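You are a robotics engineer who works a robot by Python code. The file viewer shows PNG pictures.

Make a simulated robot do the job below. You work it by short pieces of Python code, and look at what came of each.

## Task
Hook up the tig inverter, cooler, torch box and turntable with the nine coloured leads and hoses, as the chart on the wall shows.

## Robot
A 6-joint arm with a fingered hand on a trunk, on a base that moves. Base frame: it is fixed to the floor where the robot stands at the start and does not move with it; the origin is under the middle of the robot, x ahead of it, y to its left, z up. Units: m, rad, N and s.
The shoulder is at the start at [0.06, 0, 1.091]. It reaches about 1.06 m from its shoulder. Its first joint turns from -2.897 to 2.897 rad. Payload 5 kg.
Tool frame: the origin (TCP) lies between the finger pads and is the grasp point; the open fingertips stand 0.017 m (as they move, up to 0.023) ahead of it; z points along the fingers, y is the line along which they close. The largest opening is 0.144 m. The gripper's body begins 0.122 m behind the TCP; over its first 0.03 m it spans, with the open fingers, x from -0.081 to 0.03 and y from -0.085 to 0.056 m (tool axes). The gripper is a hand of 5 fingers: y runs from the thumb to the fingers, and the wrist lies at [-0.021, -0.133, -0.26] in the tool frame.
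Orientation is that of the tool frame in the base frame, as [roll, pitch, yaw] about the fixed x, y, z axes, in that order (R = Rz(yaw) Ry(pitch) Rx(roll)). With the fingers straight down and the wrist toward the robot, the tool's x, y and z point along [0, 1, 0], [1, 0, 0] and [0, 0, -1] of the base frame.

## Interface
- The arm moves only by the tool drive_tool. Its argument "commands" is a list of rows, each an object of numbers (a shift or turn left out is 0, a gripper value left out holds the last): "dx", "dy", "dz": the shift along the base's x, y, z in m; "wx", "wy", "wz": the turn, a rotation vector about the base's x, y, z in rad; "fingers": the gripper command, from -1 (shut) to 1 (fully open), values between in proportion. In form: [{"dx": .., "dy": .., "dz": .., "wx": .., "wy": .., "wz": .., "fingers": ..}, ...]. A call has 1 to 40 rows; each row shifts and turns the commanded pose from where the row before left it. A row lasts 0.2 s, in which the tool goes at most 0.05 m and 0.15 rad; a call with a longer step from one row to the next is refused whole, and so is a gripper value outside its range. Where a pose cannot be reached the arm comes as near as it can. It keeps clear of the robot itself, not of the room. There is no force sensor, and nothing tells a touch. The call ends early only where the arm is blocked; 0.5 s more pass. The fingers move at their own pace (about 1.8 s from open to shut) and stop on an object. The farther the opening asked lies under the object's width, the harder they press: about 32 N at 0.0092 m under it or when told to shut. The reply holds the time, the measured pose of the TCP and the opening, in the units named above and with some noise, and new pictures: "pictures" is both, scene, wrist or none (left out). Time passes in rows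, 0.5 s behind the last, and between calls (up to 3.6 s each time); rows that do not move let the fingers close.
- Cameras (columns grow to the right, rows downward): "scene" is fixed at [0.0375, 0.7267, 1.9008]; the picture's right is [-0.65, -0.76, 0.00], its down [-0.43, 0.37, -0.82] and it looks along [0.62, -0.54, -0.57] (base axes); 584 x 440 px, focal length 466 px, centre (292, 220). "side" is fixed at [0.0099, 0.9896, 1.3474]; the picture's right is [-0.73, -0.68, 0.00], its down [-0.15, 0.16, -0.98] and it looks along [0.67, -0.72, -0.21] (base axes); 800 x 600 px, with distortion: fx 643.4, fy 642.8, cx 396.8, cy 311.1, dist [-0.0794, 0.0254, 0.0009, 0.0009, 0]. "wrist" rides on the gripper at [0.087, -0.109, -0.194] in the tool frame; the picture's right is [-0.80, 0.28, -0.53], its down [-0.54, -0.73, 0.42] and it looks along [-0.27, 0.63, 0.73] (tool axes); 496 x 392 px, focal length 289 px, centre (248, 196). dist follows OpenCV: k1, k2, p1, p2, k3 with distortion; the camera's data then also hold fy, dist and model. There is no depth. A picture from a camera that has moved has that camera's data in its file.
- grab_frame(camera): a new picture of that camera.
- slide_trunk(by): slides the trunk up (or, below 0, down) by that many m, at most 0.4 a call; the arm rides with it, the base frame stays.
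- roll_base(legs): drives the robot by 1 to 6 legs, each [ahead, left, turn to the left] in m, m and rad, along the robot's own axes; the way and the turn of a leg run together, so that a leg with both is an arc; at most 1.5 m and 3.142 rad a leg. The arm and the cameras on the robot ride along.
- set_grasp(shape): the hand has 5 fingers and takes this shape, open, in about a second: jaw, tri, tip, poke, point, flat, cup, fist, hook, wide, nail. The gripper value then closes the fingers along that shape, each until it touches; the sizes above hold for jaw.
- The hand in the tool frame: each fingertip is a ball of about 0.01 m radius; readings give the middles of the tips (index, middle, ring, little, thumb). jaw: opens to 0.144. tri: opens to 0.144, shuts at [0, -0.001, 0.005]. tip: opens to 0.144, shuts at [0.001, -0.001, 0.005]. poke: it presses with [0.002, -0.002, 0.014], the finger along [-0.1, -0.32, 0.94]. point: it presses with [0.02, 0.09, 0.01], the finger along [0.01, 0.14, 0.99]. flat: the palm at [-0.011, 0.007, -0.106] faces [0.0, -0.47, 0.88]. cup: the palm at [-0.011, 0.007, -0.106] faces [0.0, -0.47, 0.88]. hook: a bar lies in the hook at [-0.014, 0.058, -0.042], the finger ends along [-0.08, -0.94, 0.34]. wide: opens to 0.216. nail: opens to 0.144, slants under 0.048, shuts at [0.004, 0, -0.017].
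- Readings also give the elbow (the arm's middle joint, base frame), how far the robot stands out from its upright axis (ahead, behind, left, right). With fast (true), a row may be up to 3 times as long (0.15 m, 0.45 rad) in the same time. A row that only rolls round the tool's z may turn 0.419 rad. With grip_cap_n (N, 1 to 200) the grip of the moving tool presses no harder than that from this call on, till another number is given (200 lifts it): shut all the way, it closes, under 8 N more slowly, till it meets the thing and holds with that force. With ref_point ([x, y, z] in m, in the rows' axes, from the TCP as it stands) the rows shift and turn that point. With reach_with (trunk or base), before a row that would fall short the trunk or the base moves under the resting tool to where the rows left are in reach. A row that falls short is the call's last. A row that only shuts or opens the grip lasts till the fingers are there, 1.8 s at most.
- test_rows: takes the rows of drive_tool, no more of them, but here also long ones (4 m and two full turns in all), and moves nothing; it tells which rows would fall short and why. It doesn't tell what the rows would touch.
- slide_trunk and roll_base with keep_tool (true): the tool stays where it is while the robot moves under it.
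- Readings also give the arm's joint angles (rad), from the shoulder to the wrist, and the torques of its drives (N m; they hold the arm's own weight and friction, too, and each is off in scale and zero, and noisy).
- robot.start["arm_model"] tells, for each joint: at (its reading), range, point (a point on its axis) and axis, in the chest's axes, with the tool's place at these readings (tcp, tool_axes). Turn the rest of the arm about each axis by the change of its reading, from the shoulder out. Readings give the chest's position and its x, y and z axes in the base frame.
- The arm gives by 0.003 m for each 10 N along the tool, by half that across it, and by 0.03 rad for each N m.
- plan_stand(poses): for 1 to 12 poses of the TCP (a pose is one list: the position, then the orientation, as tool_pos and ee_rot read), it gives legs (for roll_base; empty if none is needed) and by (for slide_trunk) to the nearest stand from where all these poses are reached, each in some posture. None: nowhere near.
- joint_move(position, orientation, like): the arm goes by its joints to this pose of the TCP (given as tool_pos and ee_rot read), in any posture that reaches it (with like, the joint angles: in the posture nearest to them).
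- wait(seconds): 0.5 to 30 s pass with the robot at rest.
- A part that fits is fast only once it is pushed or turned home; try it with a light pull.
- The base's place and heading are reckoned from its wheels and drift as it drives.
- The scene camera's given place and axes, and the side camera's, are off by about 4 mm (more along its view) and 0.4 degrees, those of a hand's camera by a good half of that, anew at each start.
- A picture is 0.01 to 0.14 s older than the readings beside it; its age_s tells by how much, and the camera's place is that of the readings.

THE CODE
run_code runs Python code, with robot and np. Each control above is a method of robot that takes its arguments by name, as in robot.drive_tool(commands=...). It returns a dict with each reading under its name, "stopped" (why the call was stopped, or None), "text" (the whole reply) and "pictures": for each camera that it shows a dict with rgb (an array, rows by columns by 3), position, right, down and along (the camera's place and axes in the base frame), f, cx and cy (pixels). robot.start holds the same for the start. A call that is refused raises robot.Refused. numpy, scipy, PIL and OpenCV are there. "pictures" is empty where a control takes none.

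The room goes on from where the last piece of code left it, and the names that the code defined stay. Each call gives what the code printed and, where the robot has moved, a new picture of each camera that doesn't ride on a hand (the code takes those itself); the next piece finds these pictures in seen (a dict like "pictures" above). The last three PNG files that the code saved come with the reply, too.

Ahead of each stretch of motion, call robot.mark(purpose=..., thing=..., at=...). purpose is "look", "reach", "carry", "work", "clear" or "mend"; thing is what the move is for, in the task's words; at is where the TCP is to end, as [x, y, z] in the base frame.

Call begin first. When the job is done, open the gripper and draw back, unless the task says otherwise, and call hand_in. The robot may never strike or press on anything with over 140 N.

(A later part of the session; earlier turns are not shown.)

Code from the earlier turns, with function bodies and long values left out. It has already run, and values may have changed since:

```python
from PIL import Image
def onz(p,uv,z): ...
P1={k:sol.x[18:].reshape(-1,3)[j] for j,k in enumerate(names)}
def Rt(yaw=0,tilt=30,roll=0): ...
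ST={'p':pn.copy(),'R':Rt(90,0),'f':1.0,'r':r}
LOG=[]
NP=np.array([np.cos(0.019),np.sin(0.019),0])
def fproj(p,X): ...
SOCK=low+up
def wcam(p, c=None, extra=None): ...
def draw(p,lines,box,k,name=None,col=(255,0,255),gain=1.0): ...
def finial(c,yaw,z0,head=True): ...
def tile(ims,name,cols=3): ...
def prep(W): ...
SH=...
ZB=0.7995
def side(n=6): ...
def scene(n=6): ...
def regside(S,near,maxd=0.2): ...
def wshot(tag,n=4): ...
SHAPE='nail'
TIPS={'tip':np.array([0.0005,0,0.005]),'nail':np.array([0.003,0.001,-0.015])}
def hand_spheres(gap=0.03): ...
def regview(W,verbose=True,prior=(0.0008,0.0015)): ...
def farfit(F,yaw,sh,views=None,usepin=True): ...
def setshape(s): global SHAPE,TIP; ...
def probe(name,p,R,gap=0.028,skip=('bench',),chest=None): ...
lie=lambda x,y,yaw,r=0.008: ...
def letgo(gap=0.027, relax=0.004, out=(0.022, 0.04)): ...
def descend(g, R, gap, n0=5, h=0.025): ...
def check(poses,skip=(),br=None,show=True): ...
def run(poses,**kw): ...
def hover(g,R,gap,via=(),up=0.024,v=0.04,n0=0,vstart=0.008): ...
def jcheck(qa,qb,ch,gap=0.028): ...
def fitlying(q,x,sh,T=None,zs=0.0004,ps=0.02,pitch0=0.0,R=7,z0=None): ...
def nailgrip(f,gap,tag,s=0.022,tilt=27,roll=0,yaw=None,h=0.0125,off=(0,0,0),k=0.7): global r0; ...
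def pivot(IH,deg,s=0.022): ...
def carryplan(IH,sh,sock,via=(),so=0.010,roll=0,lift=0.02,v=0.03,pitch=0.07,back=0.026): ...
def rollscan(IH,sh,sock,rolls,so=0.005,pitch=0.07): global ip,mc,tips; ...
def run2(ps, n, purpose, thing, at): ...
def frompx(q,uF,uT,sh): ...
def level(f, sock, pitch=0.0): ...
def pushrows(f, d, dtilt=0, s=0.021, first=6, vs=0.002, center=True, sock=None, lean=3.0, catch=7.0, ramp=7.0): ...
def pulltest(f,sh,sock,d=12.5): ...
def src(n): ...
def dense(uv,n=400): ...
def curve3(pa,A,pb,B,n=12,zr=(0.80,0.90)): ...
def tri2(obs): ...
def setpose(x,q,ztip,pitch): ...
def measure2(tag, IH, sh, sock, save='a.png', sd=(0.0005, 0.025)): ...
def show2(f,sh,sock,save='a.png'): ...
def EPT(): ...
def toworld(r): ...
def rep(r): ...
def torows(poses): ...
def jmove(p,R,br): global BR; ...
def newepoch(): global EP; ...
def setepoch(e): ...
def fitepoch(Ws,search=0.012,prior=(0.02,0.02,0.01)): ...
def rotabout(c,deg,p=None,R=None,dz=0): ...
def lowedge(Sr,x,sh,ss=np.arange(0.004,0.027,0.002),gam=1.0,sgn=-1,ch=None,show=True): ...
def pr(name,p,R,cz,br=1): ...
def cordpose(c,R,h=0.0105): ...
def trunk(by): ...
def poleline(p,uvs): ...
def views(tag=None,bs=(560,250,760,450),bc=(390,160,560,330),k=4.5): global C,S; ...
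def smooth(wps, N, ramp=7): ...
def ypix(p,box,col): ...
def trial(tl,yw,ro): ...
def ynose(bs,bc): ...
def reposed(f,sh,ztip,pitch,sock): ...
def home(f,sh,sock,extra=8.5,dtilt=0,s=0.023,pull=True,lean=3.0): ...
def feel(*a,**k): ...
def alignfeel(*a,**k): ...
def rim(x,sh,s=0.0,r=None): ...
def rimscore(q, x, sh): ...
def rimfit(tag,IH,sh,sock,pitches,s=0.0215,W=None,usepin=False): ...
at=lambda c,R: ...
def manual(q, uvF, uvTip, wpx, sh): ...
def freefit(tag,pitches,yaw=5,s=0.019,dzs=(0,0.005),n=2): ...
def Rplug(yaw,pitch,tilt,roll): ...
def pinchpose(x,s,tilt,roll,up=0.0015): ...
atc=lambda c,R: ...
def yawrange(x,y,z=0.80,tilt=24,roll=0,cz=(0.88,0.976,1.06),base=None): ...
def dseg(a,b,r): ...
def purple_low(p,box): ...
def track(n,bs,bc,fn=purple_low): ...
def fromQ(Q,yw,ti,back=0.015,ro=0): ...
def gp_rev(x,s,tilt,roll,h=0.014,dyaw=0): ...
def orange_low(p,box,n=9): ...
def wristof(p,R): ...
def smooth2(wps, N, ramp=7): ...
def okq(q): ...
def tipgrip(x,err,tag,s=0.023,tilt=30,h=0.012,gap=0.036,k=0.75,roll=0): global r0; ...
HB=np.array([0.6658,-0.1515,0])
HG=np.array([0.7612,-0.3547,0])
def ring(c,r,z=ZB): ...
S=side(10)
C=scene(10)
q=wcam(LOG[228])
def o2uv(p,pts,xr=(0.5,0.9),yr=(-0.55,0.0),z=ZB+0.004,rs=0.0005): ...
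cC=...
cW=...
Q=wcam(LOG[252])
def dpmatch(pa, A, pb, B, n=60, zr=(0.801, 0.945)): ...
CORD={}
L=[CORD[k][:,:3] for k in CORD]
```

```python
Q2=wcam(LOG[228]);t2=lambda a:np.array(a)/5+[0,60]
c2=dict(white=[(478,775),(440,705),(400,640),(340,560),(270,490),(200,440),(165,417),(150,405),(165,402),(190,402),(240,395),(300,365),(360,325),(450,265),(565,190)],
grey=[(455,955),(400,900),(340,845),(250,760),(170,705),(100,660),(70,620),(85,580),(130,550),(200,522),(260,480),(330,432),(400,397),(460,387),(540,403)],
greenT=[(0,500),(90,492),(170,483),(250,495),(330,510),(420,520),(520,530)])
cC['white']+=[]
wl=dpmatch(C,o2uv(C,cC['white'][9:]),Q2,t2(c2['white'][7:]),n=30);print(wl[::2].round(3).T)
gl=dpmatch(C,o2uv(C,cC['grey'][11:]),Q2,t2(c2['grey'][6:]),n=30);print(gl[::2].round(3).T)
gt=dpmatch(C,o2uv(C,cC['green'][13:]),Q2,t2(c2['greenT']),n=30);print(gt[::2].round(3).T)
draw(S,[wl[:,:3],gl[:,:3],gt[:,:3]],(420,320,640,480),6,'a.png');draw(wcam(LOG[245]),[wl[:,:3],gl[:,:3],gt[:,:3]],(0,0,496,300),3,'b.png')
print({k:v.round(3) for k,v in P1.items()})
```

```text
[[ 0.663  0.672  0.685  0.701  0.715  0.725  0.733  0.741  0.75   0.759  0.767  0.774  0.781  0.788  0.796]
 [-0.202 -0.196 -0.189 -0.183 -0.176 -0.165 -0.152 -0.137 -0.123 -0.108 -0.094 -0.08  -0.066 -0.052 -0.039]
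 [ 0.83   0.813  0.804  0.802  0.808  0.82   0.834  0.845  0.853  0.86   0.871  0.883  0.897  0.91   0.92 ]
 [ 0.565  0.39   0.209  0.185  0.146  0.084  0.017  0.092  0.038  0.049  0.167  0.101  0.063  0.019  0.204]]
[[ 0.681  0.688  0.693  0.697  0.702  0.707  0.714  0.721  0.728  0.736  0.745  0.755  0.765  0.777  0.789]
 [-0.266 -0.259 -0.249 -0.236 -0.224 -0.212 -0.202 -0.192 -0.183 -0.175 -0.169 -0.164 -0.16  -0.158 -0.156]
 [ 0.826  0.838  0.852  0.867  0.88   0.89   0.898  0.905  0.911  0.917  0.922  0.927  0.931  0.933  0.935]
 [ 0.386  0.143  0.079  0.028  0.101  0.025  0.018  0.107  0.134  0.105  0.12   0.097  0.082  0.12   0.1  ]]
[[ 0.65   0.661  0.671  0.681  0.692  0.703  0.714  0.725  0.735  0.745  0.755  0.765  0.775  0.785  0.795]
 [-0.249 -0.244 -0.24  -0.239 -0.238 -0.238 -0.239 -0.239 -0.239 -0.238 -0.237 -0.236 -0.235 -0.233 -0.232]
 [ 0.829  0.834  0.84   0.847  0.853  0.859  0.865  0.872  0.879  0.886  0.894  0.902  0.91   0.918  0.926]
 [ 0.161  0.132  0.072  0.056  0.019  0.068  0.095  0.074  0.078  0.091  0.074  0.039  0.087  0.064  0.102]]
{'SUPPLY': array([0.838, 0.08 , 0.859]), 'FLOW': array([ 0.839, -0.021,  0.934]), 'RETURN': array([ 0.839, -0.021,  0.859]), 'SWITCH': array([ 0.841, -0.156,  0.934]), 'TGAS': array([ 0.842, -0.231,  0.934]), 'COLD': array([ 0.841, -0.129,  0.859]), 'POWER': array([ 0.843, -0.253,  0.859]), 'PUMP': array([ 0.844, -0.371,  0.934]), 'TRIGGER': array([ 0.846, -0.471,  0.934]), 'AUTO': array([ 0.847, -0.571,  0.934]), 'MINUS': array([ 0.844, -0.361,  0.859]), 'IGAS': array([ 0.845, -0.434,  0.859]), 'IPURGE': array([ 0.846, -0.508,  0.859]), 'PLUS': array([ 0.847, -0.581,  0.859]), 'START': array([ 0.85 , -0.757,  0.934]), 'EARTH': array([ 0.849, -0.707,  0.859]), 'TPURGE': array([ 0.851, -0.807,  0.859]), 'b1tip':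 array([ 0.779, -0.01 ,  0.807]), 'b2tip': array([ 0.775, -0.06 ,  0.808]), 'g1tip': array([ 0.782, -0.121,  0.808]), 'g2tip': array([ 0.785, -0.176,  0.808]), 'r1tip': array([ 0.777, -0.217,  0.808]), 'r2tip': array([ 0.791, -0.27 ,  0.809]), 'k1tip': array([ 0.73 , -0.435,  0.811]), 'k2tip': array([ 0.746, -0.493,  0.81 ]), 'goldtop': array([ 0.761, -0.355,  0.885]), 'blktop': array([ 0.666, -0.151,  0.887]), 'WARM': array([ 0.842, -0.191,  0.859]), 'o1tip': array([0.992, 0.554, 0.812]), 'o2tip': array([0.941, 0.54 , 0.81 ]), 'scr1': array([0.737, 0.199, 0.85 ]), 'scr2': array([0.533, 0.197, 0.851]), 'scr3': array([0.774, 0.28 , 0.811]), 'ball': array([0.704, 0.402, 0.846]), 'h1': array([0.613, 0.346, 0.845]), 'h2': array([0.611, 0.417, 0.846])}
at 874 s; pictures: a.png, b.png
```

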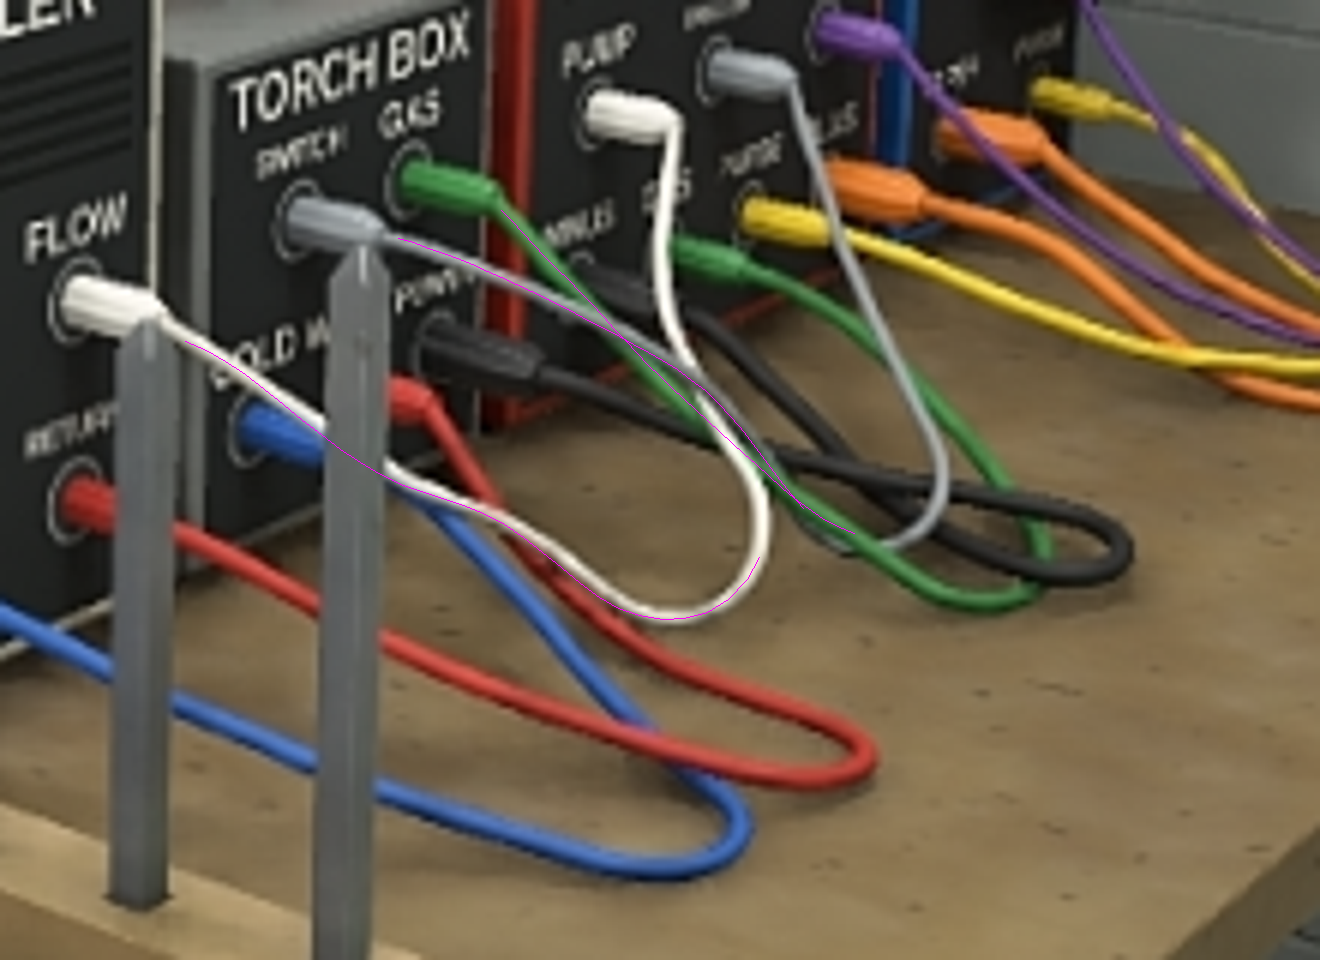

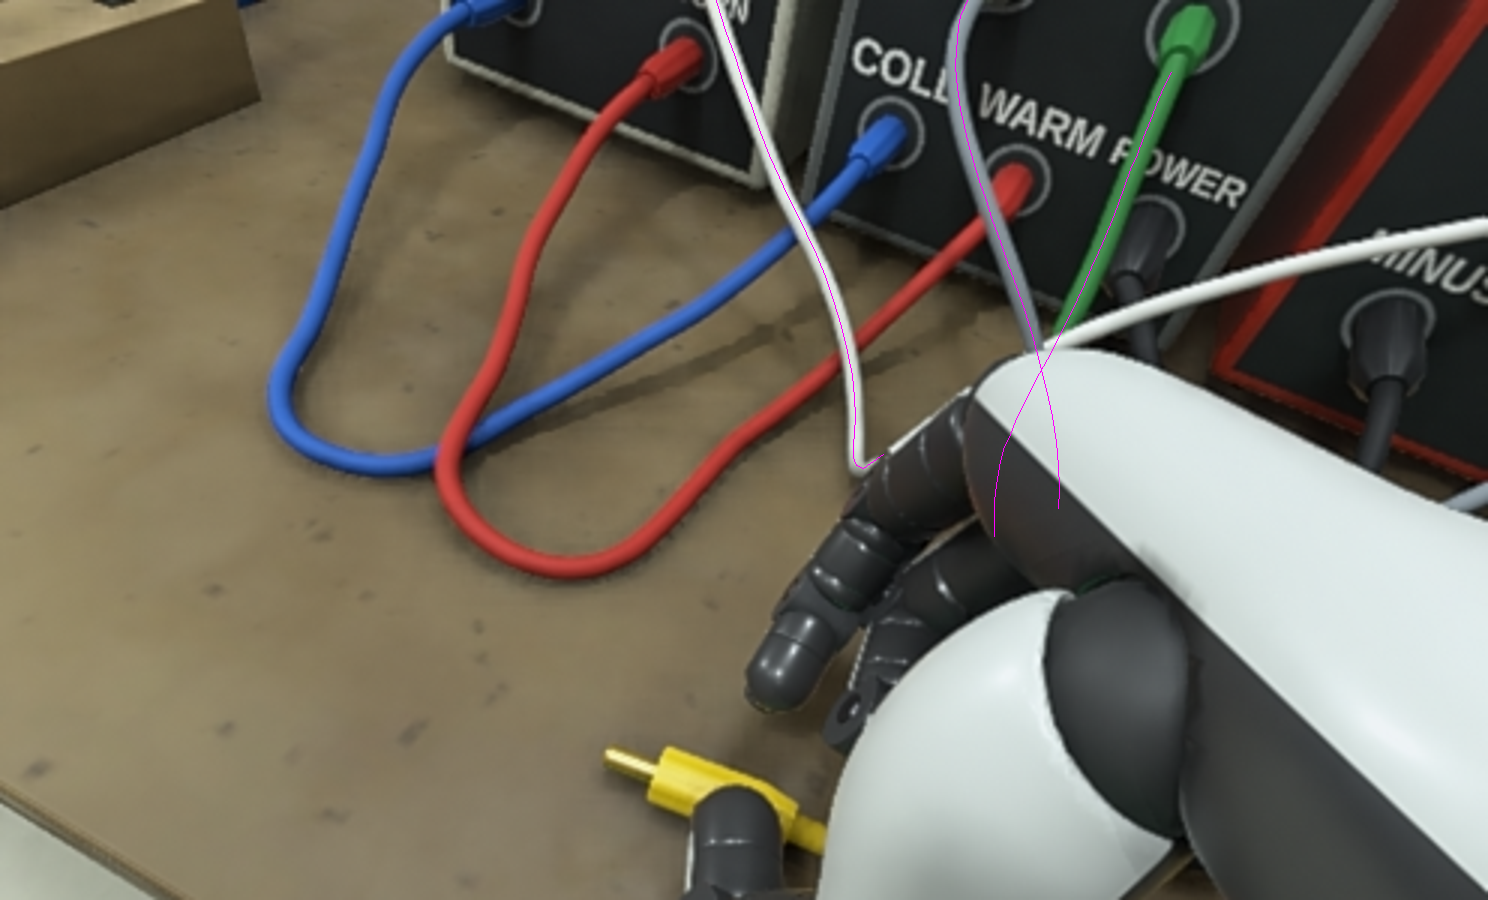

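```python
def cut(X,a,b):return X[a:b,:3]
CW=np.r_[[P1['PUMP']-NP*0.042],CORD['white'][:27,:3],wl[:,:3],[P1['FLOW']-NP*0.042]]
CGy=np.r_[[P1['TRIGGER']-NP*0.042],CORD['grey'][:33,:3],gl[:,:3],[P1['SWITCH']-NP*0.042]]
CGn=np.r_[[P1['IGAS']-NP*0.038],CORD['green'][:36,:3],gt[:,:3],[P1['TGAS']-NP*0.038]]
CK=np.r_[CORD['black'][:,:3],[P1['POWER']-NP*0.052]]
CR=np.r_[CORD['red'][:,:3],[[0.65,-0.052,0.818],[0.72,-0.035,0.84],[0.80,-0.021,0.859]]]
CB=CORD['blue'][:,:3]
def resamp(X,d=0.003):
    s=np.r_[0,np.cumsum(np.linalg.norm(np.diff(X,axis=0),axis=1))];t=np.arange(0,s[-1],d);return np.array([np.interp(t,s,X[:,j]) for j in range(3)]).T
OB={'white':(resamp(CW),0.003),'grey':(resamp(CGy),0.003),'green':(resamp(CGn),0.004),'black':(resamp(CK),0.005),'red':(resamp(CR),0.004),'blue':(resamp(CB),0.004)}
PL=np.concatenate([np.array([P1[k]-NP*t for t in np.linspace(0,0.045,8)]) for k in SOCK]);OB['plugs']=(PL,0.011)
sv=SHAPE;setshape('tip');HS=hand_spheres(0.018);setshape(sv)
print(HS.round(3))
import inspect
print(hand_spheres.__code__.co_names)
import matplotlib
print('mpl ok')
```

```text
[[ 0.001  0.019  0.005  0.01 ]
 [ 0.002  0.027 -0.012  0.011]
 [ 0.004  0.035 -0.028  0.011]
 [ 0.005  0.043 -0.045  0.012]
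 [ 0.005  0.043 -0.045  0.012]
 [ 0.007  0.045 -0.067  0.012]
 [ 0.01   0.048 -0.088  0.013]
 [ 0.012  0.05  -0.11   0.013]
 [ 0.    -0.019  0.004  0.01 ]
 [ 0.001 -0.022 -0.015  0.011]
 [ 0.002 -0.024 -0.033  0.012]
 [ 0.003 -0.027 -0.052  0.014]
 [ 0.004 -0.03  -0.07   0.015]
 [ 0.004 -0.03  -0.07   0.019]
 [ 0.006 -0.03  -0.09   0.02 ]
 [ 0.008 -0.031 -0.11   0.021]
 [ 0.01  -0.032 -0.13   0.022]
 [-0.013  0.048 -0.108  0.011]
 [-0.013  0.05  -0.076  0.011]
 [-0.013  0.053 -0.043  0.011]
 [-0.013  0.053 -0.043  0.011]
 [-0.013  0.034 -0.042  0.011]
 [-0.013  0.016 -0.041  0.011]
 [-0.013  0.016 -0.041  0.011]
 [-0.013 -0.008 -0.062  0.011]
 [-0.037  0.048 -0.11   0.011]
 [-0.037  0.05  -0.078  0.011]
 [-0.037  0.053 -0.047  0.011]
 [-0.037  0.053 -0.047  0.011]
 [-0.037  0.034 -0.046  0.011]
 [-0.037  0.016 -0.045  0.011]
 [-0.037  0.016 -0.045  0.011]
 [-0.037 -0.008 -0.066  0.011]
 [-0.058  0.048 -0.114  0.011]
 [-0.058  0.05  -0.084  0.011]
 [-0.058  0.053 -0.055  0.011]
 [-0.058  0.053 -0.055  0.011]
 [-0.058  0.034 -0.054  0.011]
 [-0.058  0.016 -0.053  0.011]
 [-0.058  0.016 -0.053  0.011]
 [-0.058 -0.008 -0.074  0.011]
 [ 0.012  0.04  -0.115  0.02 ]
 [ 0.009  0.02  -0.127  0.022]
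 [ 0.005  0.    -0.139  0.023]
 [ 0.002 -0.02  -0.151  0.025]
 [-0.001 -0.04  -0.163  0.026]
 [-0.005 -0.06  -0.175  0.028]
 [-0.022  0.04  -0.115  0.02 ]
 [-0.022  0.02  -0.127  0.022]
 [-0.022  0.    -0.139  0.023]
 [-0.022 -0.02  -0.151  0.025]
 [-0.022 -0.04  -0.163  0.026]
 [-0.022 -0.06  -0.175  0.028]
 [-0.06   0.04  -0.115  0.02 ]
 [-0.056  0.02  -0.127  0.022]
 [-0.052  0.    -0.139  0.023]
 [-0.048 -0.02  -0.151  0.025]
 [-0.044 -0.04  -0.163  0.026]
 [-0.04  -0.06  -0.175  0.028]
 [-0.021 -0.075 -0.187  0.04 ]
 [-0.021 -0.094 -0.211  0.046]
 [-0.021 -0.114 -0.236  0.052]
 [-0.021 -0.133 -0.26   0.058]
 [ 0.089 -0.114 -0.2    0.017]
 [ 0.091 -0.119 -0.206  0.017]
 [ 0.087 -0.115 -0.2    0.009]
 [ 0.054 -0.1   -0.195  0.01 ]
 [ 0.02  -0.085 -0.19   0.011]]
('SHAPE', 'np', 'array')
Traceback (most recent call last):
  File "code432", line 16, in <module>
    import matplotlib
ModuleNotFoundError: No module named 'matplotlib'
at 874 s; pictures: none, as the robot has not moved
```

```python
tile([Image.fromarray(LOG[i]['rgb']) for i in (2,3,4,5,6,7)],'a.png')
for i in (2,3,4,5,6,7):print(LOG[i]['tag'],LOG[i]['r']['tool_pos'],LOG[i]['r']['finger_gap'],np.round(LOG[i]['r']['fingertips'],3).tolist(),LOG[i]['r']['chest position'],LOG[i].get('ep'))
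S=side(10);L=finial([0.888,-0.499],-31,1.069)+finial([0.888,-0.365],0,1.069)
draw(S,L,(480,230,570,300),12,'b.png');C=scene(10);uv=fproj(C,np.array([[0.888,-0.43,1.1]]))[0].astype(int);draw(C,L,(uv[0]-40,uv[1]-30,uv[0]+40,uv[1]+30),12,'c.png')
```

```text
preblk [0.6449, -0.1508, 0.8701] 0.0506 [[0.001, 0.034, 0.006], [-0.013, -0.005, -0.067], [-0.035, -0.01, -0.078], [-0.052, -0.012, -0.088], [0.0, -0.036, 0.004]] [0.0624, -0.2151, 1.1494] 1
gripblk [0.6631, -0.151, 0.8397] 0.016 [[0.002, 0.013, 0.006], [-0.011, -0.006, -0.071], [-0.036, -0.01, -0.083], [-0.05, -0.011, -0.091], [0.001, -0.019, 0.004]] [0.0624, -0.2152, 1.1494] 1
parkblk [0.8876, -0.3639, 1.1197] 0.0153 [[0.002, 0.013, 0.006], [-0.012, -0.003, -0.084], [-0.035, -0.006, -0.092], [-0.051, -0.007, -0.102], [0.001, -0.018, 0.003]] [0.0621, -0.2152, 1.1507] 1
pregold [0.7372, -0.3502, 0.8784] 0.0483 [[0.0, 0.035, 0.006], [-0.012, -0.007, -0.068], [-0.034, -0.01, -0.078], [-0.052, -0.012, -0.089], [-0.0, -0.035, 0.004]] [0.0617, -0.2151, 1.1508] 1
gripgold [0.7581, -0.3543, 0.8443] 0.0183 [[0.002, 0.017, 0.006], [-0.012, -0.006, -0.075], [-0.034, -0.011, -0.087], [-0.051, -0.01, -0.093], [0.0, -0.02, 0.004]] [0.0619, -0.2151, 1.1507] 1
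parkgold [0.8858, -0.4993, 1.122] 0.0175 [[0.002, 0.017, 0.006], [-0.012, -0.003, -0.083], [-0.035, -0.006, -0.092], [-0.052, -0.008, -0.1], [0.001, -0.02, 0.004]] [0.0622, -0.2157, 1.1507] 1
at 874 s; pictures: a.png, b.png, c.png
```

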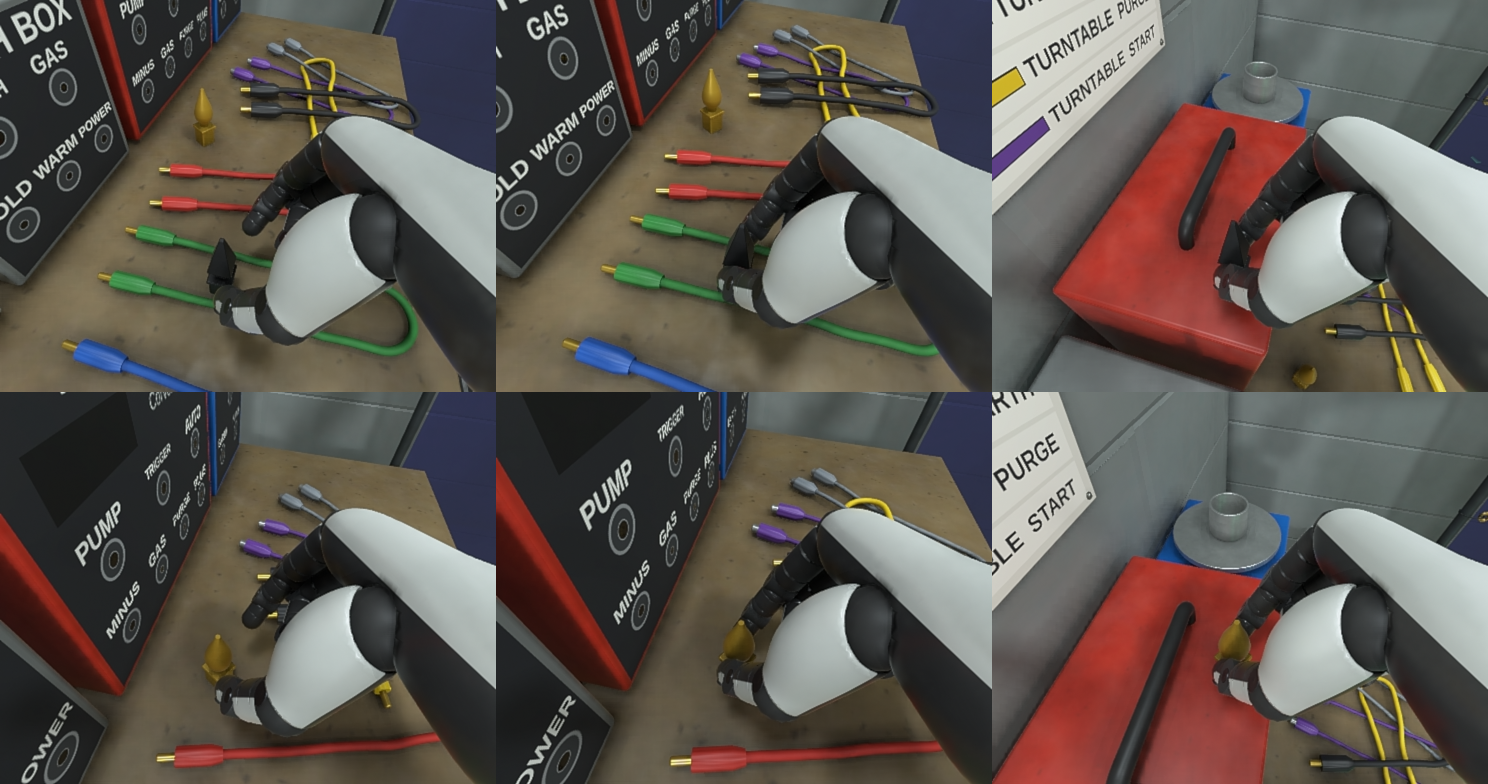

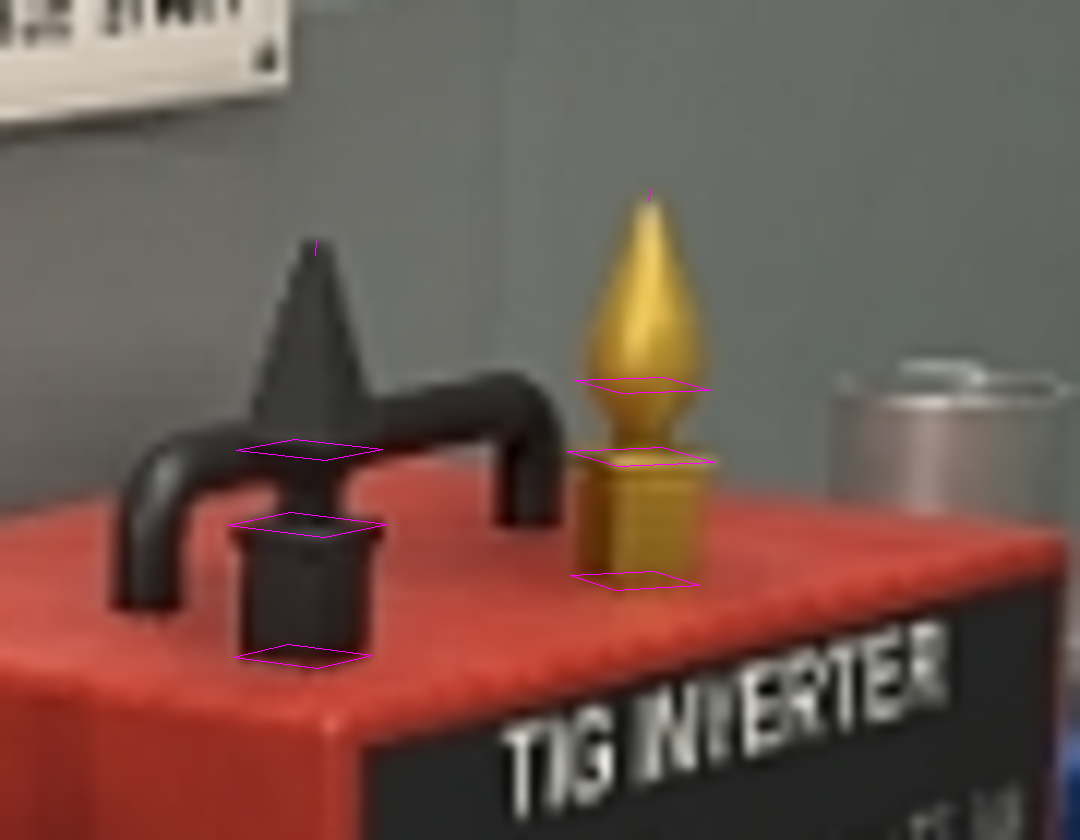

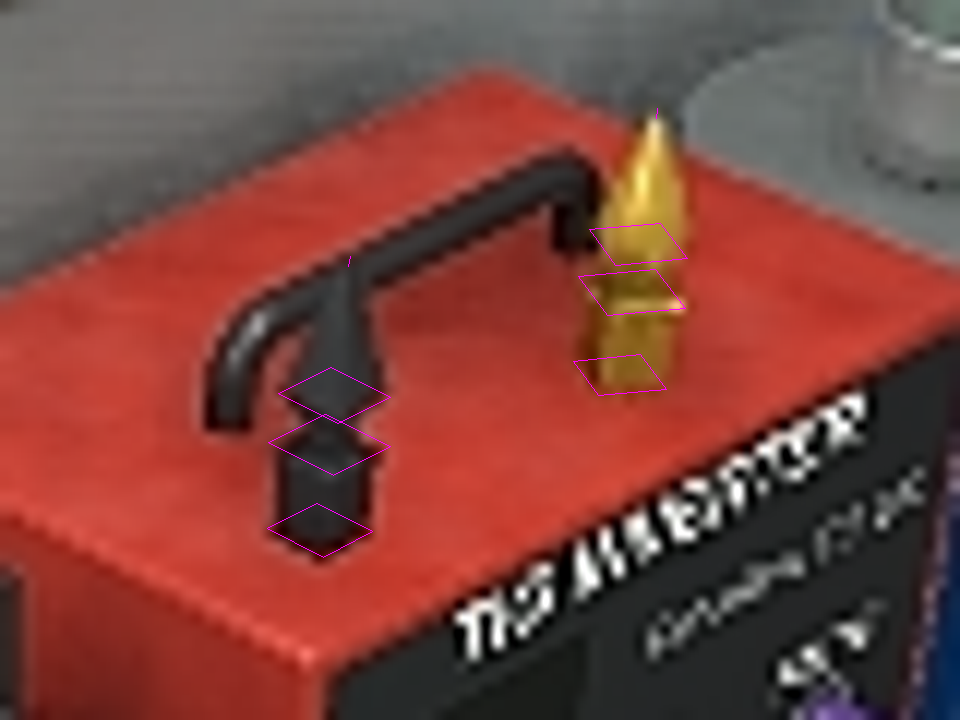

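```python
from scipy.spatial import cKDTree
OP=np.concatenate([v[0] for v in OB.values()]);ORr=np.concatenate([np.full(len(v[0]),v[1]) for v in OB.values()]);ON=np.concatenate([[k]*len(v[0]) for k,v in OB.items()])
def hs_tip(g):
    sv=SHAPE;setshape('tip');H=hand_spheres(g);setshape(sv);return H
HSo=hs_tip(0.032);HSc=hs_tip(0.018)
def hclear(p,R,H,detail=False):
    Cc=H[:,:3]@R.T+p;m=np.linalg.norm(OP-p,axis=1)<0.2
    if not m.any():return (0.1,'-',0) if detail else 0.1
    D=np.linalg.norm(Cc[:,None]-OP[m][None],axis=2)-H[:,3,None]-ORr[m][None];i,j=np.unravel_index(D.argmin(),D.shape)
    b=min((Cc[:,2]-H[:,3]).min()-ZB,(0.845-Cc[:,0]-H[:,3])[Cc[:,2]-H[:,3]<1.07].min() if (Cc[:,2]-H[:,3]<1.07).any() else 1)
    if b<D.min():return (round(b,4),'furn',-1) if detail else b
    return (round(D.min(),4),ON[m][j],i) if detail else D.min()
def fclear(c,yaw,dz=0,detail=False):
    # the finial: a square foot 24 mm up to 28 mm, then round 12 mm radius narrowing to the tip
    d=OP-[c[0],c[1],ZB+dz];a=np.radians(yaw);u=d[:,0]*np.cos(a)+d[:,1]*np.sin(a);v=-d[:,0]*np.sin(a)+d[:,1]*np.cos(a);z=d[:,2]
    q=np.c_[np.abs(u)-0.012,np.abs(v)-0.012,np.abs(z-0.014)-0.014];d1=np.linalg.norm(np.maximum(q,0),axis=1)+np.minimum(q.max(1),0)
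    zc=np.clip(z,0.028,0.087);r=np.interp(zc,[0.028,0.036,0.046,0.055,0.087],[0.007,0.007,0.014,0.013,0.001]);d2=np.hypot(np.hypot(u,v)-r,z-zc)
    D=np.minimum(d1,d2)-ORr;return (round(D.min(),4),ON[D.argmin()]) if detail else D.min()
def fsweep(c,yaw):return min(fclear(c,yaw,dz) for dz in np.arange(0,0.14,0.01))
TT=TIPS['tip']
res=[]
for x in np.arange(0.72,0.80,0.005):
    for y in np.arange(-0.40,-0.31,0.005):
        dd=np.hypot(x-HG[0],y-HG[1])
        if dd>0.041:continue
        fc=fsweep((x,y),-31)
        if fc<0.003:continue
        for yaw in range(-90,91,10):
            for tilt in (0,10,20,30,40):
                R=Rt(yaw,tilt);p=np.array([x,y,ZB+0.040])-R@TT;h=min(hclear(p,R,HSo),hclear(p,R,HSc))
                if h>-0.008:h=min([h]+[hclear(p+[0,0,dz],R,HSc) for dz in(0.015,0.03,0.05,0.07)])
                res.append((min(h,fc),h,fc,x,y,dd,yaw,tilt))
res=np.array(res);RG=res[np.argsort(-res[:,0])];print(RG[:25].round(4))
for yaw in range(-90,91,10):print(RG[RG[:,6]==yaw][0].round(4))
```

```text
[[  0.0024   0.0024   0.0091   0.735   -0.33     0.036  -40.      30.    ]
 [  0.002    0.002    0.0091   0.735   -0.33     0.036  -40.      40.    ]
 [  0.0017   0.0017   0.0065   0.73    -0.33     0.0398 -50.      30.    ]
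 [  0.0013   0.0013   0.0065   0.73    -0.33     0.0398 -40.      40.    ]
 [  0.0012   0.0012   0.0065   0.73    -0.33     0.0398 -40.      30.    ]
 [  0.0012   0.0012   0.0091   0.735   -0.33     0.036  -40.      20.    ]
 [  0.0011   0.0011   0.0065   0.73    -0.33     0.0398 -40.      20.    ]
 [  0.001    0.001    0.0059   0.735   -0.335    0.0328 -50.      30.    ]
 [  0.001    0.001    0.0074   0.74    -0.325    0.0365 -30.      30.    ]
 [  0.0009   0.0009   0.0074   0.74    -0.325    0.0365 -30.      40.    ]
 [  0.0007   0.0007   0.0065   0.73    -0.33     0.0398 -50.      40.    ]
 [  0.0003   0.0003   0.0115   0.74    -0.33     0.0326 -40.      40.    ]
 [  0.0001   0.0001   0.0047   0.735   -0.325    0.0396 -40.      40.    ]
 [  0.       0.       0.0115   0.74    -0.33     0.0326 -30.      30.    ]
 [  0.       0.       0.0101   0.745   -0.325    0.0338 -20.      20.    ]
 [ -0.      -0.       0.0084   0.75    -0.325    0.0317 -20.      30.    ]
 [ -0.      -0.       0.0115   0.74    -0.33     0.0326 -30.      20.    ]
 [ -0.0001  -0.0001   0.0101   0.745   -0.325    0.0338 -30.      40.    ]
 [ -0.0001  -0.0001   0.0101   0.745   -0.325    0.0338 -20.      30.    ]
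 [ -0.0001  -0.0001   0.0072   0.74    -0.335    0.0289 -40.      30.    ]
 [ -0.0003  -0.0003   0.0047   0.735   -0.325    0.0396 -40.      30.    ]
 [ -0.0004  -0.0004   0.0041   0.73    -0.335    0.0369 -50.      40.    ]
 [ -0.0005  -0.0005   0.0072   0.74    -0.335    0.0289 -40.      40.    ]
 [ -0.0005  -0.0005   0.0041   0.73    -0.335    0.0369 -60.      30.    ]
 [ -0.0006  -0.0006   0.0129   0.745   -0.33     0.0295 -30.      40.    ]]
[ -0.076   -0.076    0.0041   0.73    -0.335    0.0369 -90.      40.    ]
[ -0.0415  -0.0415   0.0065   0.73    -0.33     0.0398 -80.      40.    ]
[ -0.0105  -0.0105   0.0041   0.73    -0.335    0.0369 -70.      40.    ]
[ -0.0005  -0.0005   0.0041   0.73    -0.335    0.0369 -60.      30.    ]
[  0.0017   0.0017   0.0065   0.73    -0.33     0.0398 -50.      30.    ]
[  0.0024   0.0024   0.0091   0.735   -0.33     0.036  -40.      30.    ]
[  0.001    0.001    0.0074   0.74    -0.325    0.0365 -30.      30.    ]
[  0.       0.       0.0101   0.745   -0.325    0.0338 -20.      20.    ]
[ -0.0022  -0.0022   0.0084   0.75    -0.325    0.0317 -10.      20.    ]
[-0.0028 -0.0028  0.0084  0.75   -0.325   0.0317  0.     10.    ]
[-0.0042 -0.0042  0.0084  0.75   -0.325   0.0317 10.      0.    ]
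[-0.0044 -0.0044  0.0115  0.74   -0.33    0.0326 20.      0.    ]
[-0.0046 -0.0046  0.0084  0.75   -0.325   0.0317 30.      0.    ]
[-0.0044 -0.0044  0.0041  0.73   -0.335   0.0369 40.     10.    ]
[-0.0026 -0.0026  0.0115  0.74   -0.33    0.0326 50.      0.    ]
[-0.004  -0.004   0.0047  0.735  -0.325   0.0396 60.      0.    ]
[-0.0023 -0.0023  0.0065  0.73   -0.33    0.0398 70.      0.    ]
[-0.0048 -0.0048  0.0041  0.73   -0.335   0.0369 80.      0.    ]
[-0.007  -0.007   0.0047  0.735  -0.325   0.0396 90.     20.    ]
at 874 s; pictures: none, as the robot has not moved
```

```python
res=[]
for x in np.arange(0.62,0.71,0.005):
    for y in np.arange(-0.195,-0.105,0.005):
        dd=np.hypot(x-HB[0],y-HB[1])
        if dd>0.041:continue
        for yaw in range(-15,16,5):
            fc=fsweep((x,y),yaw)
            if fc<0.003:continue
            for tilt in (20,30,40):
                R=Rt(yaw,tilt);p=np.array([x,y,ZB+0.036])-R@TT;h=min(hclear(p,R,HSo),hclear(p,R,HSc))
                if h>-0.008:h=min([h]+[hclear(p+[0,0,dz],R,HSc) for dz in(0.015,0.03,0.05,0.07)])
                res.append((min(h,fc),h,fc,x,y,dd,yaw,tilt))
res=np.array(res);RB=res[np.argsort(-res[:,0])];print(RB[:12].round(4));m=(RB[:,6]==0)&(RB[:,7]==30)&(RB[:,5]<0.036);print(RB[m][:12].round(4))
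czs=[0.948,1.0,1.05,1.10,1.15]
print(ST['r']['chest position'],ST['r']['joint angles'])
for nm,c,z,R in(('gP',(0.888,-0.499),1.069+0.04,Rt(-33)),('gP+',(0.888,-0.499),1.069+0.06,Rt(-33)),('gS',(0.74,-0.33),ZB+0.04,Rt(-35)),('bP',(0.888,-0.365),1.069+0.036,Rt(-1)),('bS',(0.655,-0.12),ZB+0.036,Rt(-1)),('bS2',(0.64,-0.175),ZB+0.036,Rt(-1))):
    pr(nm,np.r_[c,z]-R@TT,R,czs)
pr('now',ST['p'],ST['R'],czs)
```

```text
[[  0.015    0.0179   0.015    0.635   -0.175    0.0387  -5.      40.    ]
 [  0.015    0.0178   0.015    0.635   -0.175    0.0387  -5.      20.    ]
 [  0.015    0.0178   0.015    0.635   -0.175    0.0387  -5.      30.    ]
 [  0.0146   0.0156   0.0146   0.635   -0.175    0.0387   0.      30.    ]
 [  0.0146   0.0156   0.0146   0.635   -0.175    0.0387   0.      40.    ]
 [  0.0146   0.0155   0.0146   0.635   -0.175    0.0387   0.      20.    ]
 [  0.014    0.0199   0.014    0.635   -0.175    0.0387 -10.      40.    ]
 [  0.014    0.0198   0.014    0.635   -0.175    0.0387 -10.      20.    ]
 [  0.014    0.0199   0.014    0.635   -0.175    0.0387 -10.      30.    ]
 [  0.0138   0.0151   0.0138   0.64    -0.175    0.0349 -10.      20.    ]
 [  0.0138   0.0152   0.0138   0.64    -0.175    0.0349 -10.      40.    ]
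 [  0.0138   0.0151   0.0138   0.64    -0.175    0.0349 -10.      30.    ]]
[[ 0.0107  0.0107  0.0142  0.64   -0.175   0.0349  0.     30.    ]
 [ 0.0096  0.0162  0.0096  0.635  -0.17    0.0359  0.     30.    ]
 [ 0.0093  0.0114  0.0093  0.64   -0.17    0.0317  0.     30.    ]
 [ 0.0079  0.0085  0.0079  0.65   -0.12    0.0352  0.     30.    ]
 [ 0.0069  0.0069  0.008   0.655  -0.12    0.0333  0.     30.    ]
 [ 0.0068  0.0068  0.0089  0.645  -0.17    0.0278  0.     30.    ]
 [ 0.0059  0.0059  0.0081  0.645  -0.18    0.0353  0.     30.    ]
 [ 0.0059  0.0059  0.0117  0.645  -0.175   0.0314  0.     30.    ]
 [ 0.0056  0.0056  0.0084  0.66   -0.12    0.032   0.     30.    ]
 [ 0.0046  0.0176  0.0046  0.635  -0.165   0.0336  0.     30.    ]
 [ 0.0043  0.0131  0.0043  0.64   -0.165   0.0291  0.     30.    ]
 [ 0.004   0.004   0.0082  0.665  -0.12    0.0315  0.     30.    ]]
[0.0356, -0.4489, 0.9474] [0.429, 0.738, 0.0, 0.911, -0.415, 1.326, 0.997]
gP       [ 0.89 -0.5   1.11] [-33.  30.   0.] none                                 | none                                 | none                                 | none                                 | none                                
gP+      [ 0.89 -0.5   1.13] [-33.  30.   0.] none                                 | none                                 | none                                 | none                                 | none                                
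gS       [ 0.74 -0.33  0.84] [-35.  30.  -0.] el 1.15 J4 -1.36 J5 2.03 J6  2.28   | el 1.19 J4 -1.30 J5 1.92 J6  2.39   | el 1.20 J4 -1.26 J5 1.83 J6  2.48   | el 1.20 J4 -1.23 J5 1.76 J6  2.56   | el 1.17 J4 -1.21 J5 1.70 J6  2.63  
bP       [ 0.89 -0.36  1.11] [-1. 30. -0.] none                                 | el 0.60 J4 -1.36 J5 1.83 J6  1.47   | el 0.81 J4 -1.30 J5 1.68 J6  1.65   | el 0.95 J4 -1.27 J5 1.57 J6  1.80   | el 1.04 J4 -1.26 J5 1.47 J6  1.92  
bS       [ 0.65 -0.12  0.84] [-1. 30. -0.] el 1.43 J4 -1.30 J5 1.71 J6  2.35   | el 1.46 J4 -1.27 J5 1.62 J6  2.46   | el 1.47 J4 -1.26 J5 1.54 J6  2.55   | el 1.46 J4 -1.25 J5 1.47 J6  2.64   | el 1.44 J4 -1.25 J5 1.42 J6  2.71  
bS2      [ 0.64 -0.17  0.84] [-1. 30. -0.] el 1.64 J4 -1.28 J5 1.60 J6  2.43   | el 1.67 J4 -1.27 J5 1.51 J6  2.54   | el 1.68 J4 -1.26 J5 1.43 J6  2.64   | el 1.67 J4 -1.26 J5 1.36 J6  2.74   | el 1.65 J4 -1.27 J5 1.30 J6  2.82  
now      [ 0.83 -0.75  0.92] [-0.6 22.9 27.9] el 0.93 J4 -0.41 J5 1.31 J6  1.00   | el 1.04 J4 -0.37 J5 1.16 J6  1.06   | el 1.11 J4 -0.33 J5 1.04 J6  1.10   | el 1.16 J4 -0.30 J5 0.93 J6  1.14   | el 1.19 J4 -0.28 J5 0.83 J6  1.18
at 874 s; pictures: none, as the robot has not moved
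```

```python
print({k:v for k,v in ST['r'].items() if k not in('pictures','text')})
czs=[1.05,1.10,1.15,1.2]
for yaw in(-5,-15,-20,-25,-30):
    for tilt in(30,40):
        R=Rt(yaw,tilt);pr('gP+',np.r_[0.888,-0.499,1.069+0.055]-R@TT,R,czs)
for yaw,tilt,c in((-30,40,(0.74,-0.33)),(-30,40,(0.742,-0.327)),(-25,35,(0.743,-0.327)),(-20,30,(0.745,-0.325)),(-35,40,(0.738,-0.33)),(-35,35,(0.738,-0.33))):
    R=Rt(yaw,tilt);p=np.r_[c,ZB+0.04]-R@TT;print(yaw,tilt,c,[hclear(p,R,H,True) for H in(HSc,HSo)],[hclear(p+[0,0,dz],R,HSc,True) for dz in(0.015,0.03,0.05,0.07)],fclear(c,-31,0,True))
    pr('gS',p,R,czs)
```

```text
{'stopped': None, 'time': 874.1, 'tool_pos': [0.8277, -0.752, 0.9215], 'ee_rot': [-2.62, -0.34999999999999987, -0.20938977746186516], 'finger_gap': 0.0113, 'shape': 'nail', 'fingertips': [[0.0073, 0.0151, -0.0162], [-0.0123, -0.0015, -0.0844], [-0.0361, -0.0055, -0.094], [-0.0529, -0.0067, -0.1007], [0.0031, -0.0172, -0.0192]], 'joint angles': [0.429, 0.738, 0.0, 0.911, -0.415, 1.326, 0.997], 'joint torques': [-1.82, -39.74, 0.12, -18.06, 0.21, -1.45, -0.11], 'elbow': [0.3429, -0.56, 1.1862], "joints allow a turn about the tool's z of": [0.349, -2.443], 'trunk travel left (down, up)': [-0.356, 0.234], 'robot x, y, heading': [0.0363, -0.4483, -0.003], 'stands out': [0.817, 0.319, 0.319, 0.399], 'chest position': [0.0356, -0.4489, 0.9474], 'chest axes': [[1.0, -0.0061, -0.0015], [0.0061, 1.0, 0.0007], [0.0015, -0.0007, 1.0]], 'raw_pos': [0.8357, -0.7453, 0.9215], 'raw_rot': [-2.62, -0.35, -0.201], 'raw_chest': [0.0411, -0.4488, 0.9474]}
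gP+      [ 0.89 -0.5   1.13] [-5. 30.  0.] el 0.90 J4 -1.24 J5 1.57 J6  1.62   | el 1.03 J4 -1.22 J5 1.46 J6  1.76   | el 1.13 J4 -1.22 J5 1.36 J6  1.88   | el 1.20 J4 -1.23 J5 1.28 J6  2.00  
gP+      [ 0.88 -0.5   1.13] [-5. 40. -0.] el 1.18 J4 -1.28 J5 1.32 J6  1.98   | el 1.28 J4 -1.30 J5 1.24 J6  2.11   | el 1.35 J4 -1.33 J5 1.16 J6  2.24   | el 1.40 J4 -1.37 J5 1.10 J6  2.36  
gP+      [ 0.89 -0.5   1.13] [-15.  30.   0.] el 0.64 J4 -1.39 J5 1.86 J6  1.56   | el 0.82 J4 -1.33 J5 1.72 J6  1.73   | el 0.94 J4 -1.30 J5 1.61 J6  1.87   | el 1.02 J4 -1.29 J5 1.52 J6  1.99  
gP+      [ 0.88 -0.5   1.13] [-15.  40.  -0.] el 1.00 J4 -1.38 J5 1.58 J6  1.96   | el 1.10 J4 -1.37 J5 1.49 J6  2.09   | el 1.18 J4 -1.37 J5 1.41 J6  2.22   | el 1.24 J4 -1.38 J5 1.34 J6  2.33  
gP+      [ 0.89 -0.5   1.13] [-20.  30.  -0.] el 0.37 J4 -1.51 J5 2.07 J6  1.44   | el 0.67 J4 -1.40 J5 1.87 J6  1.68   | el 0.81 J4 -1.35 J5 1.75 J6  1.84   | el 0.91 J4 -1.32 J5 1.65 J6  1.96  
gP+      [ 0.88 -0.5   1.13] [-20.  40.  -0.] el 0.87 J4 -1.44 J5 1.72 J6  1.93   | el 0.99 J4 -1.41 J5 1.62 J6  2.07   | el 1.08 J4 -1.40 J5 1.54 J6  2.19   | el 1.14 J4 -1.40 J5 1.47 J6  2.30  
gP+      [ 0.89 -0.5   1.13] [-25.  30.   0.] none                                 | el 0.42 J4 -1.52 J5 2.08 J6  1.56   | el 0.65 J4 -1.42 J5 1.91 J6  1.78   | el 0.77 J4 -1.37 J5 1.79 J6  1.92  
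gP+      [ 0.88 -0.5   1.13] [-25.  40.  -0.] el 0.71 J4 -1.51 J5 1.88 J6  1.86   | el 0.86 J4 -1.47 J5 1.77 J6  2.02   | el 0.96 J4 -1.44 J5 1.68 J6  2.15   | el 1.03 J4 -1.42 J5 1.60 J6  2.26  
gP+      [ 0.89 -0.5   1.13] [-30.  30.   0.] none                                 | none                                 | el 0.35 J4 -1.55 J5 2.15 J6  1.61   | el 0.57 J4 -1.44 J5 1.97 J6  1.83  
gP+      [ 0.88 -0.5   1.13] [-30.  40.  -0.] el 0.46 J4 -1.63 J5 2.08 J6  1.73   | el 0.69 J4 -1.54 J5 1.93 J6  1.94   | el 0.81 J4 -1.49 J5 1.83 J6  2.09   | el 0.89 J4 -1.46 J5 1.74 J6  2.21  
-30 40 (0.74, -0.33) [(np.float64(0.0028), np.str_('grey'), np.int64(27)), (np.float64(-0.0006), np.str_('grey'), np.int64(2))] [(np.float64(0.0115), np.str_('white'), np.int64(10)), (np.float64(0.0121), np.str_('white'), np.int64(9)), (np.float64(0.0106), np.str_('white'), np.int64(8)), (np.float64(0.0116), np.str_('white'), np.int64(8))] (np.float64(0.0123), np.str_('black'))
gS       [ 0.74 -0.33  0.84] [-30.  40.  -0.] el 1.38 J4 -1.36 J5 1.69 J6  2.74   | el 1.36 J4 -1.35 J5 1.63 J6  2.81   | el 1.33 J4 -1.34 J5 1.58 J6  2.88   | el 1.27 J4 -1.33 J5 1.54 J6  2.94  
-30 40 (0.742, -0.327) [(np.float64(0.0018), np.str_('grey'), np.int64(27)), (np.float64(0.0015), np.str_('black'), np.int64(0))] [(np.float64(0.0081), np.str_('white'), np.int64(10)), (np.float64(0.0088), np.str_('white'), np.int64(9)), (np.float64(0.0073), np.str_('white'), np.int64(8)), (np.float64(0.0089), np.str_('white'), np.int64(8))] (np.float64(0.0111), np.str_('black'))
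gS       [ 0.74 -0.33  0.84] [-30.  40.  -0.] el 1.36 J4 -1.36 J5 1.70 J6  2.73   | el 1.35 J4 -1.35 J5 1.64 J6  2.81   | el 1.31 J4 -1.34 J5 1.59 J6  2.87   | el 1.25 J4 -1.33 J5 1.55 J6  2.93  
-25 35 (0.743, -0.327) [(np.float64(0.0019), np.str_('grey'), np.int64(19)), (np.float64(0.0007), np.str_('black'), np.int64(0))] [(np.float64(0.0087), np.str_('white'), np.int64(10)), (np.float64(0.0088), np.str_('white'), np.int64(9)), (np.float64(0.0072), np.str_('white'), np.int64(8)), (np.float64(0.0091), np.str_('white'), np.int64(8))] (np.float64(0.0116), np.str_('black'))
gS       [ 0.74 -0.33  0.84] [-25.  35.  -0.] el 1.41 J4 -1.31 J5 1.61 J6  2.64   | el 1.40 J4 -1.30 J5 1.55 J6  2.72   | el 1.37 J4 -1.29 J5 1.49 J6  2.79   | el 1.32 J4 -1.29 J5 1.45 J6  2.85  
-20 30 (0.745, -0.325) [(np.float64(0.0015), np.str_('grey'), np.int64(19)), (np.float64(-0.0001), np.str_('black'), np.int64(8))] [(np.float64(0.0069), np.str_('white'), np.int64(10)), (np.float64(0.0068), np.str_('white'), np.int64(9)), (np.float64(0.0053), np.str_('white'), np.int64(8)), (np.float64(0.0081), np.str_('white'), np.int64(8))] (np.float64(0.0113), np.str_('black'))
gS       [ 0.74 -0.32  0.84] [-20.  30.  -0.] el 1.43 J4 -1.26 J5 1.55 J6  2.52   | el 1.42 J4 -1.26 J5 1.48 J6  2.60   | el 1.40 J4 -1.25 J5 1.43 J6  2.68   | el 1.36 J4 -1.25 J5 1.38 J6  2.74  
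-35 40 (0.738, -0.33) [(np.float64(0.0041), np.str_('black'), np.int64(0)), (np.float64(0.0007), np.str_('grey'), np.int64(2))] [(np.float64(0.0105), np.str_('white'), np.int64(10)), (np.float64(0.0117), np.str_('white'), np.int64(10)), (np.float64(0.0115), np.str_('white'), np.int64(8)), (np.float64(0.0124), np.str_('white'), np.int64(8))] (np.float64(0.0112), np.str_('black'))
gS       [ 0.74 -0.33  0.84] [-35.  40.  -0.] el 1.29 J4 -1.36 J5 1.79 J6  2.71   | el 1.27 J4 -1.34 J5 1.73 J6  2.78   | el 1.24 J4 -1.32 J5 1.68 J6  2.85   | el 1.18 J4 -1.31 J5 1.63 J6  2.90  
-35 35 (0.738, -0.33) [(np.float64(0.0041), np.str_('black'), np.int64(0)), (np.float64(0.0011), np.str_('grey'), np.int64(2))] [(np.float64(0.0097), np.str_('white'), np.int64(10)), (np.float64(0.0113), np.str_('white'), np.int64(10)), (np.float64(0.0114), np.str_('white'), np.int64(8)), (np.float64(0.0124), np.str_('white'), np.int64(8))] (np.float64(0.0112), np.str_('black'))
gS       [ 0.74 -0.33  0.84] [-35.  35.  -0.] el 1.26 J4 -1.31 J5 1.81 J6  2.60   | el 1.24 J4 -1.28 J5 1.74 J6  2.68   | el 1.21 J4 -1.26 J5 1.68 J6  2.74   | el 1.16 J4 -1.25 J5 1.63 J6  2.80
at 874 s; pictures: none, as the robot has not moved
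```

```python
print({k:np.round(v,4).tolist() if not isinstance(v,dict) else v for k,v in SH.items()})
W=wshot('hold_START',6);q=prep(W)
try:
    q=regview(W)
except Exception as e: print('reg',e)
Image.fromarray(W['rgb']).resize((1488,1176),Image.BICUBIC).save('a.png')
S=side(16);Sr,d=regside(S,P1['START'],0.3);print(d)
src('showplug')
```

```text
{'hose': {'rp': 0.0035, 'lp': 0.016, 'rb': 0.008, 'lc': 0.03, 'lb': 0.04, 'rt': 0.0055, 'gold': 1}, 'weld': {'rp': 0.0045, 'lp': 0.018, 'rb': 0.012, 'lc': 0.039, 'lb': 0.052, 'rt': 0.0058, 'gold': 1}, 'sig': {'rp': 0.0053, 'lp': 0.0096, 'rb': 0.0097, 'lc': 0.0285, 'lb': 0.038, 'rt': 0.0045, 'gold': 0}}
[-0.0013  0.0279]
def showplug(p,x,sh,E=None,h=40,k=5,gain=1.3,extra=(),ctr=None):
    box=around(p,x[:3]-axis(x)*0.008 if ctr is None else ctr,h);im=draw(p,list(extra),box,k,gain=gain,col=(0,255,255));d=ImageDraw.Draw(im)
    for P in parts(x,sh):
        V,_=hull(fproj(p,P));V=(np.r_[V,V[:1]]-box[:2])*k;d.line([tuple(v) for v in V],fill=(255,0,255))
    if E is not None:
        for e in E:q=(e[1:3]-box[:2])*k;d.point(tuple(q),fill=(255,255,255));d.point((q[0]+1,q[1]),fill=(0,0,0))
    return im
at 874 s; pictures: a.png
```

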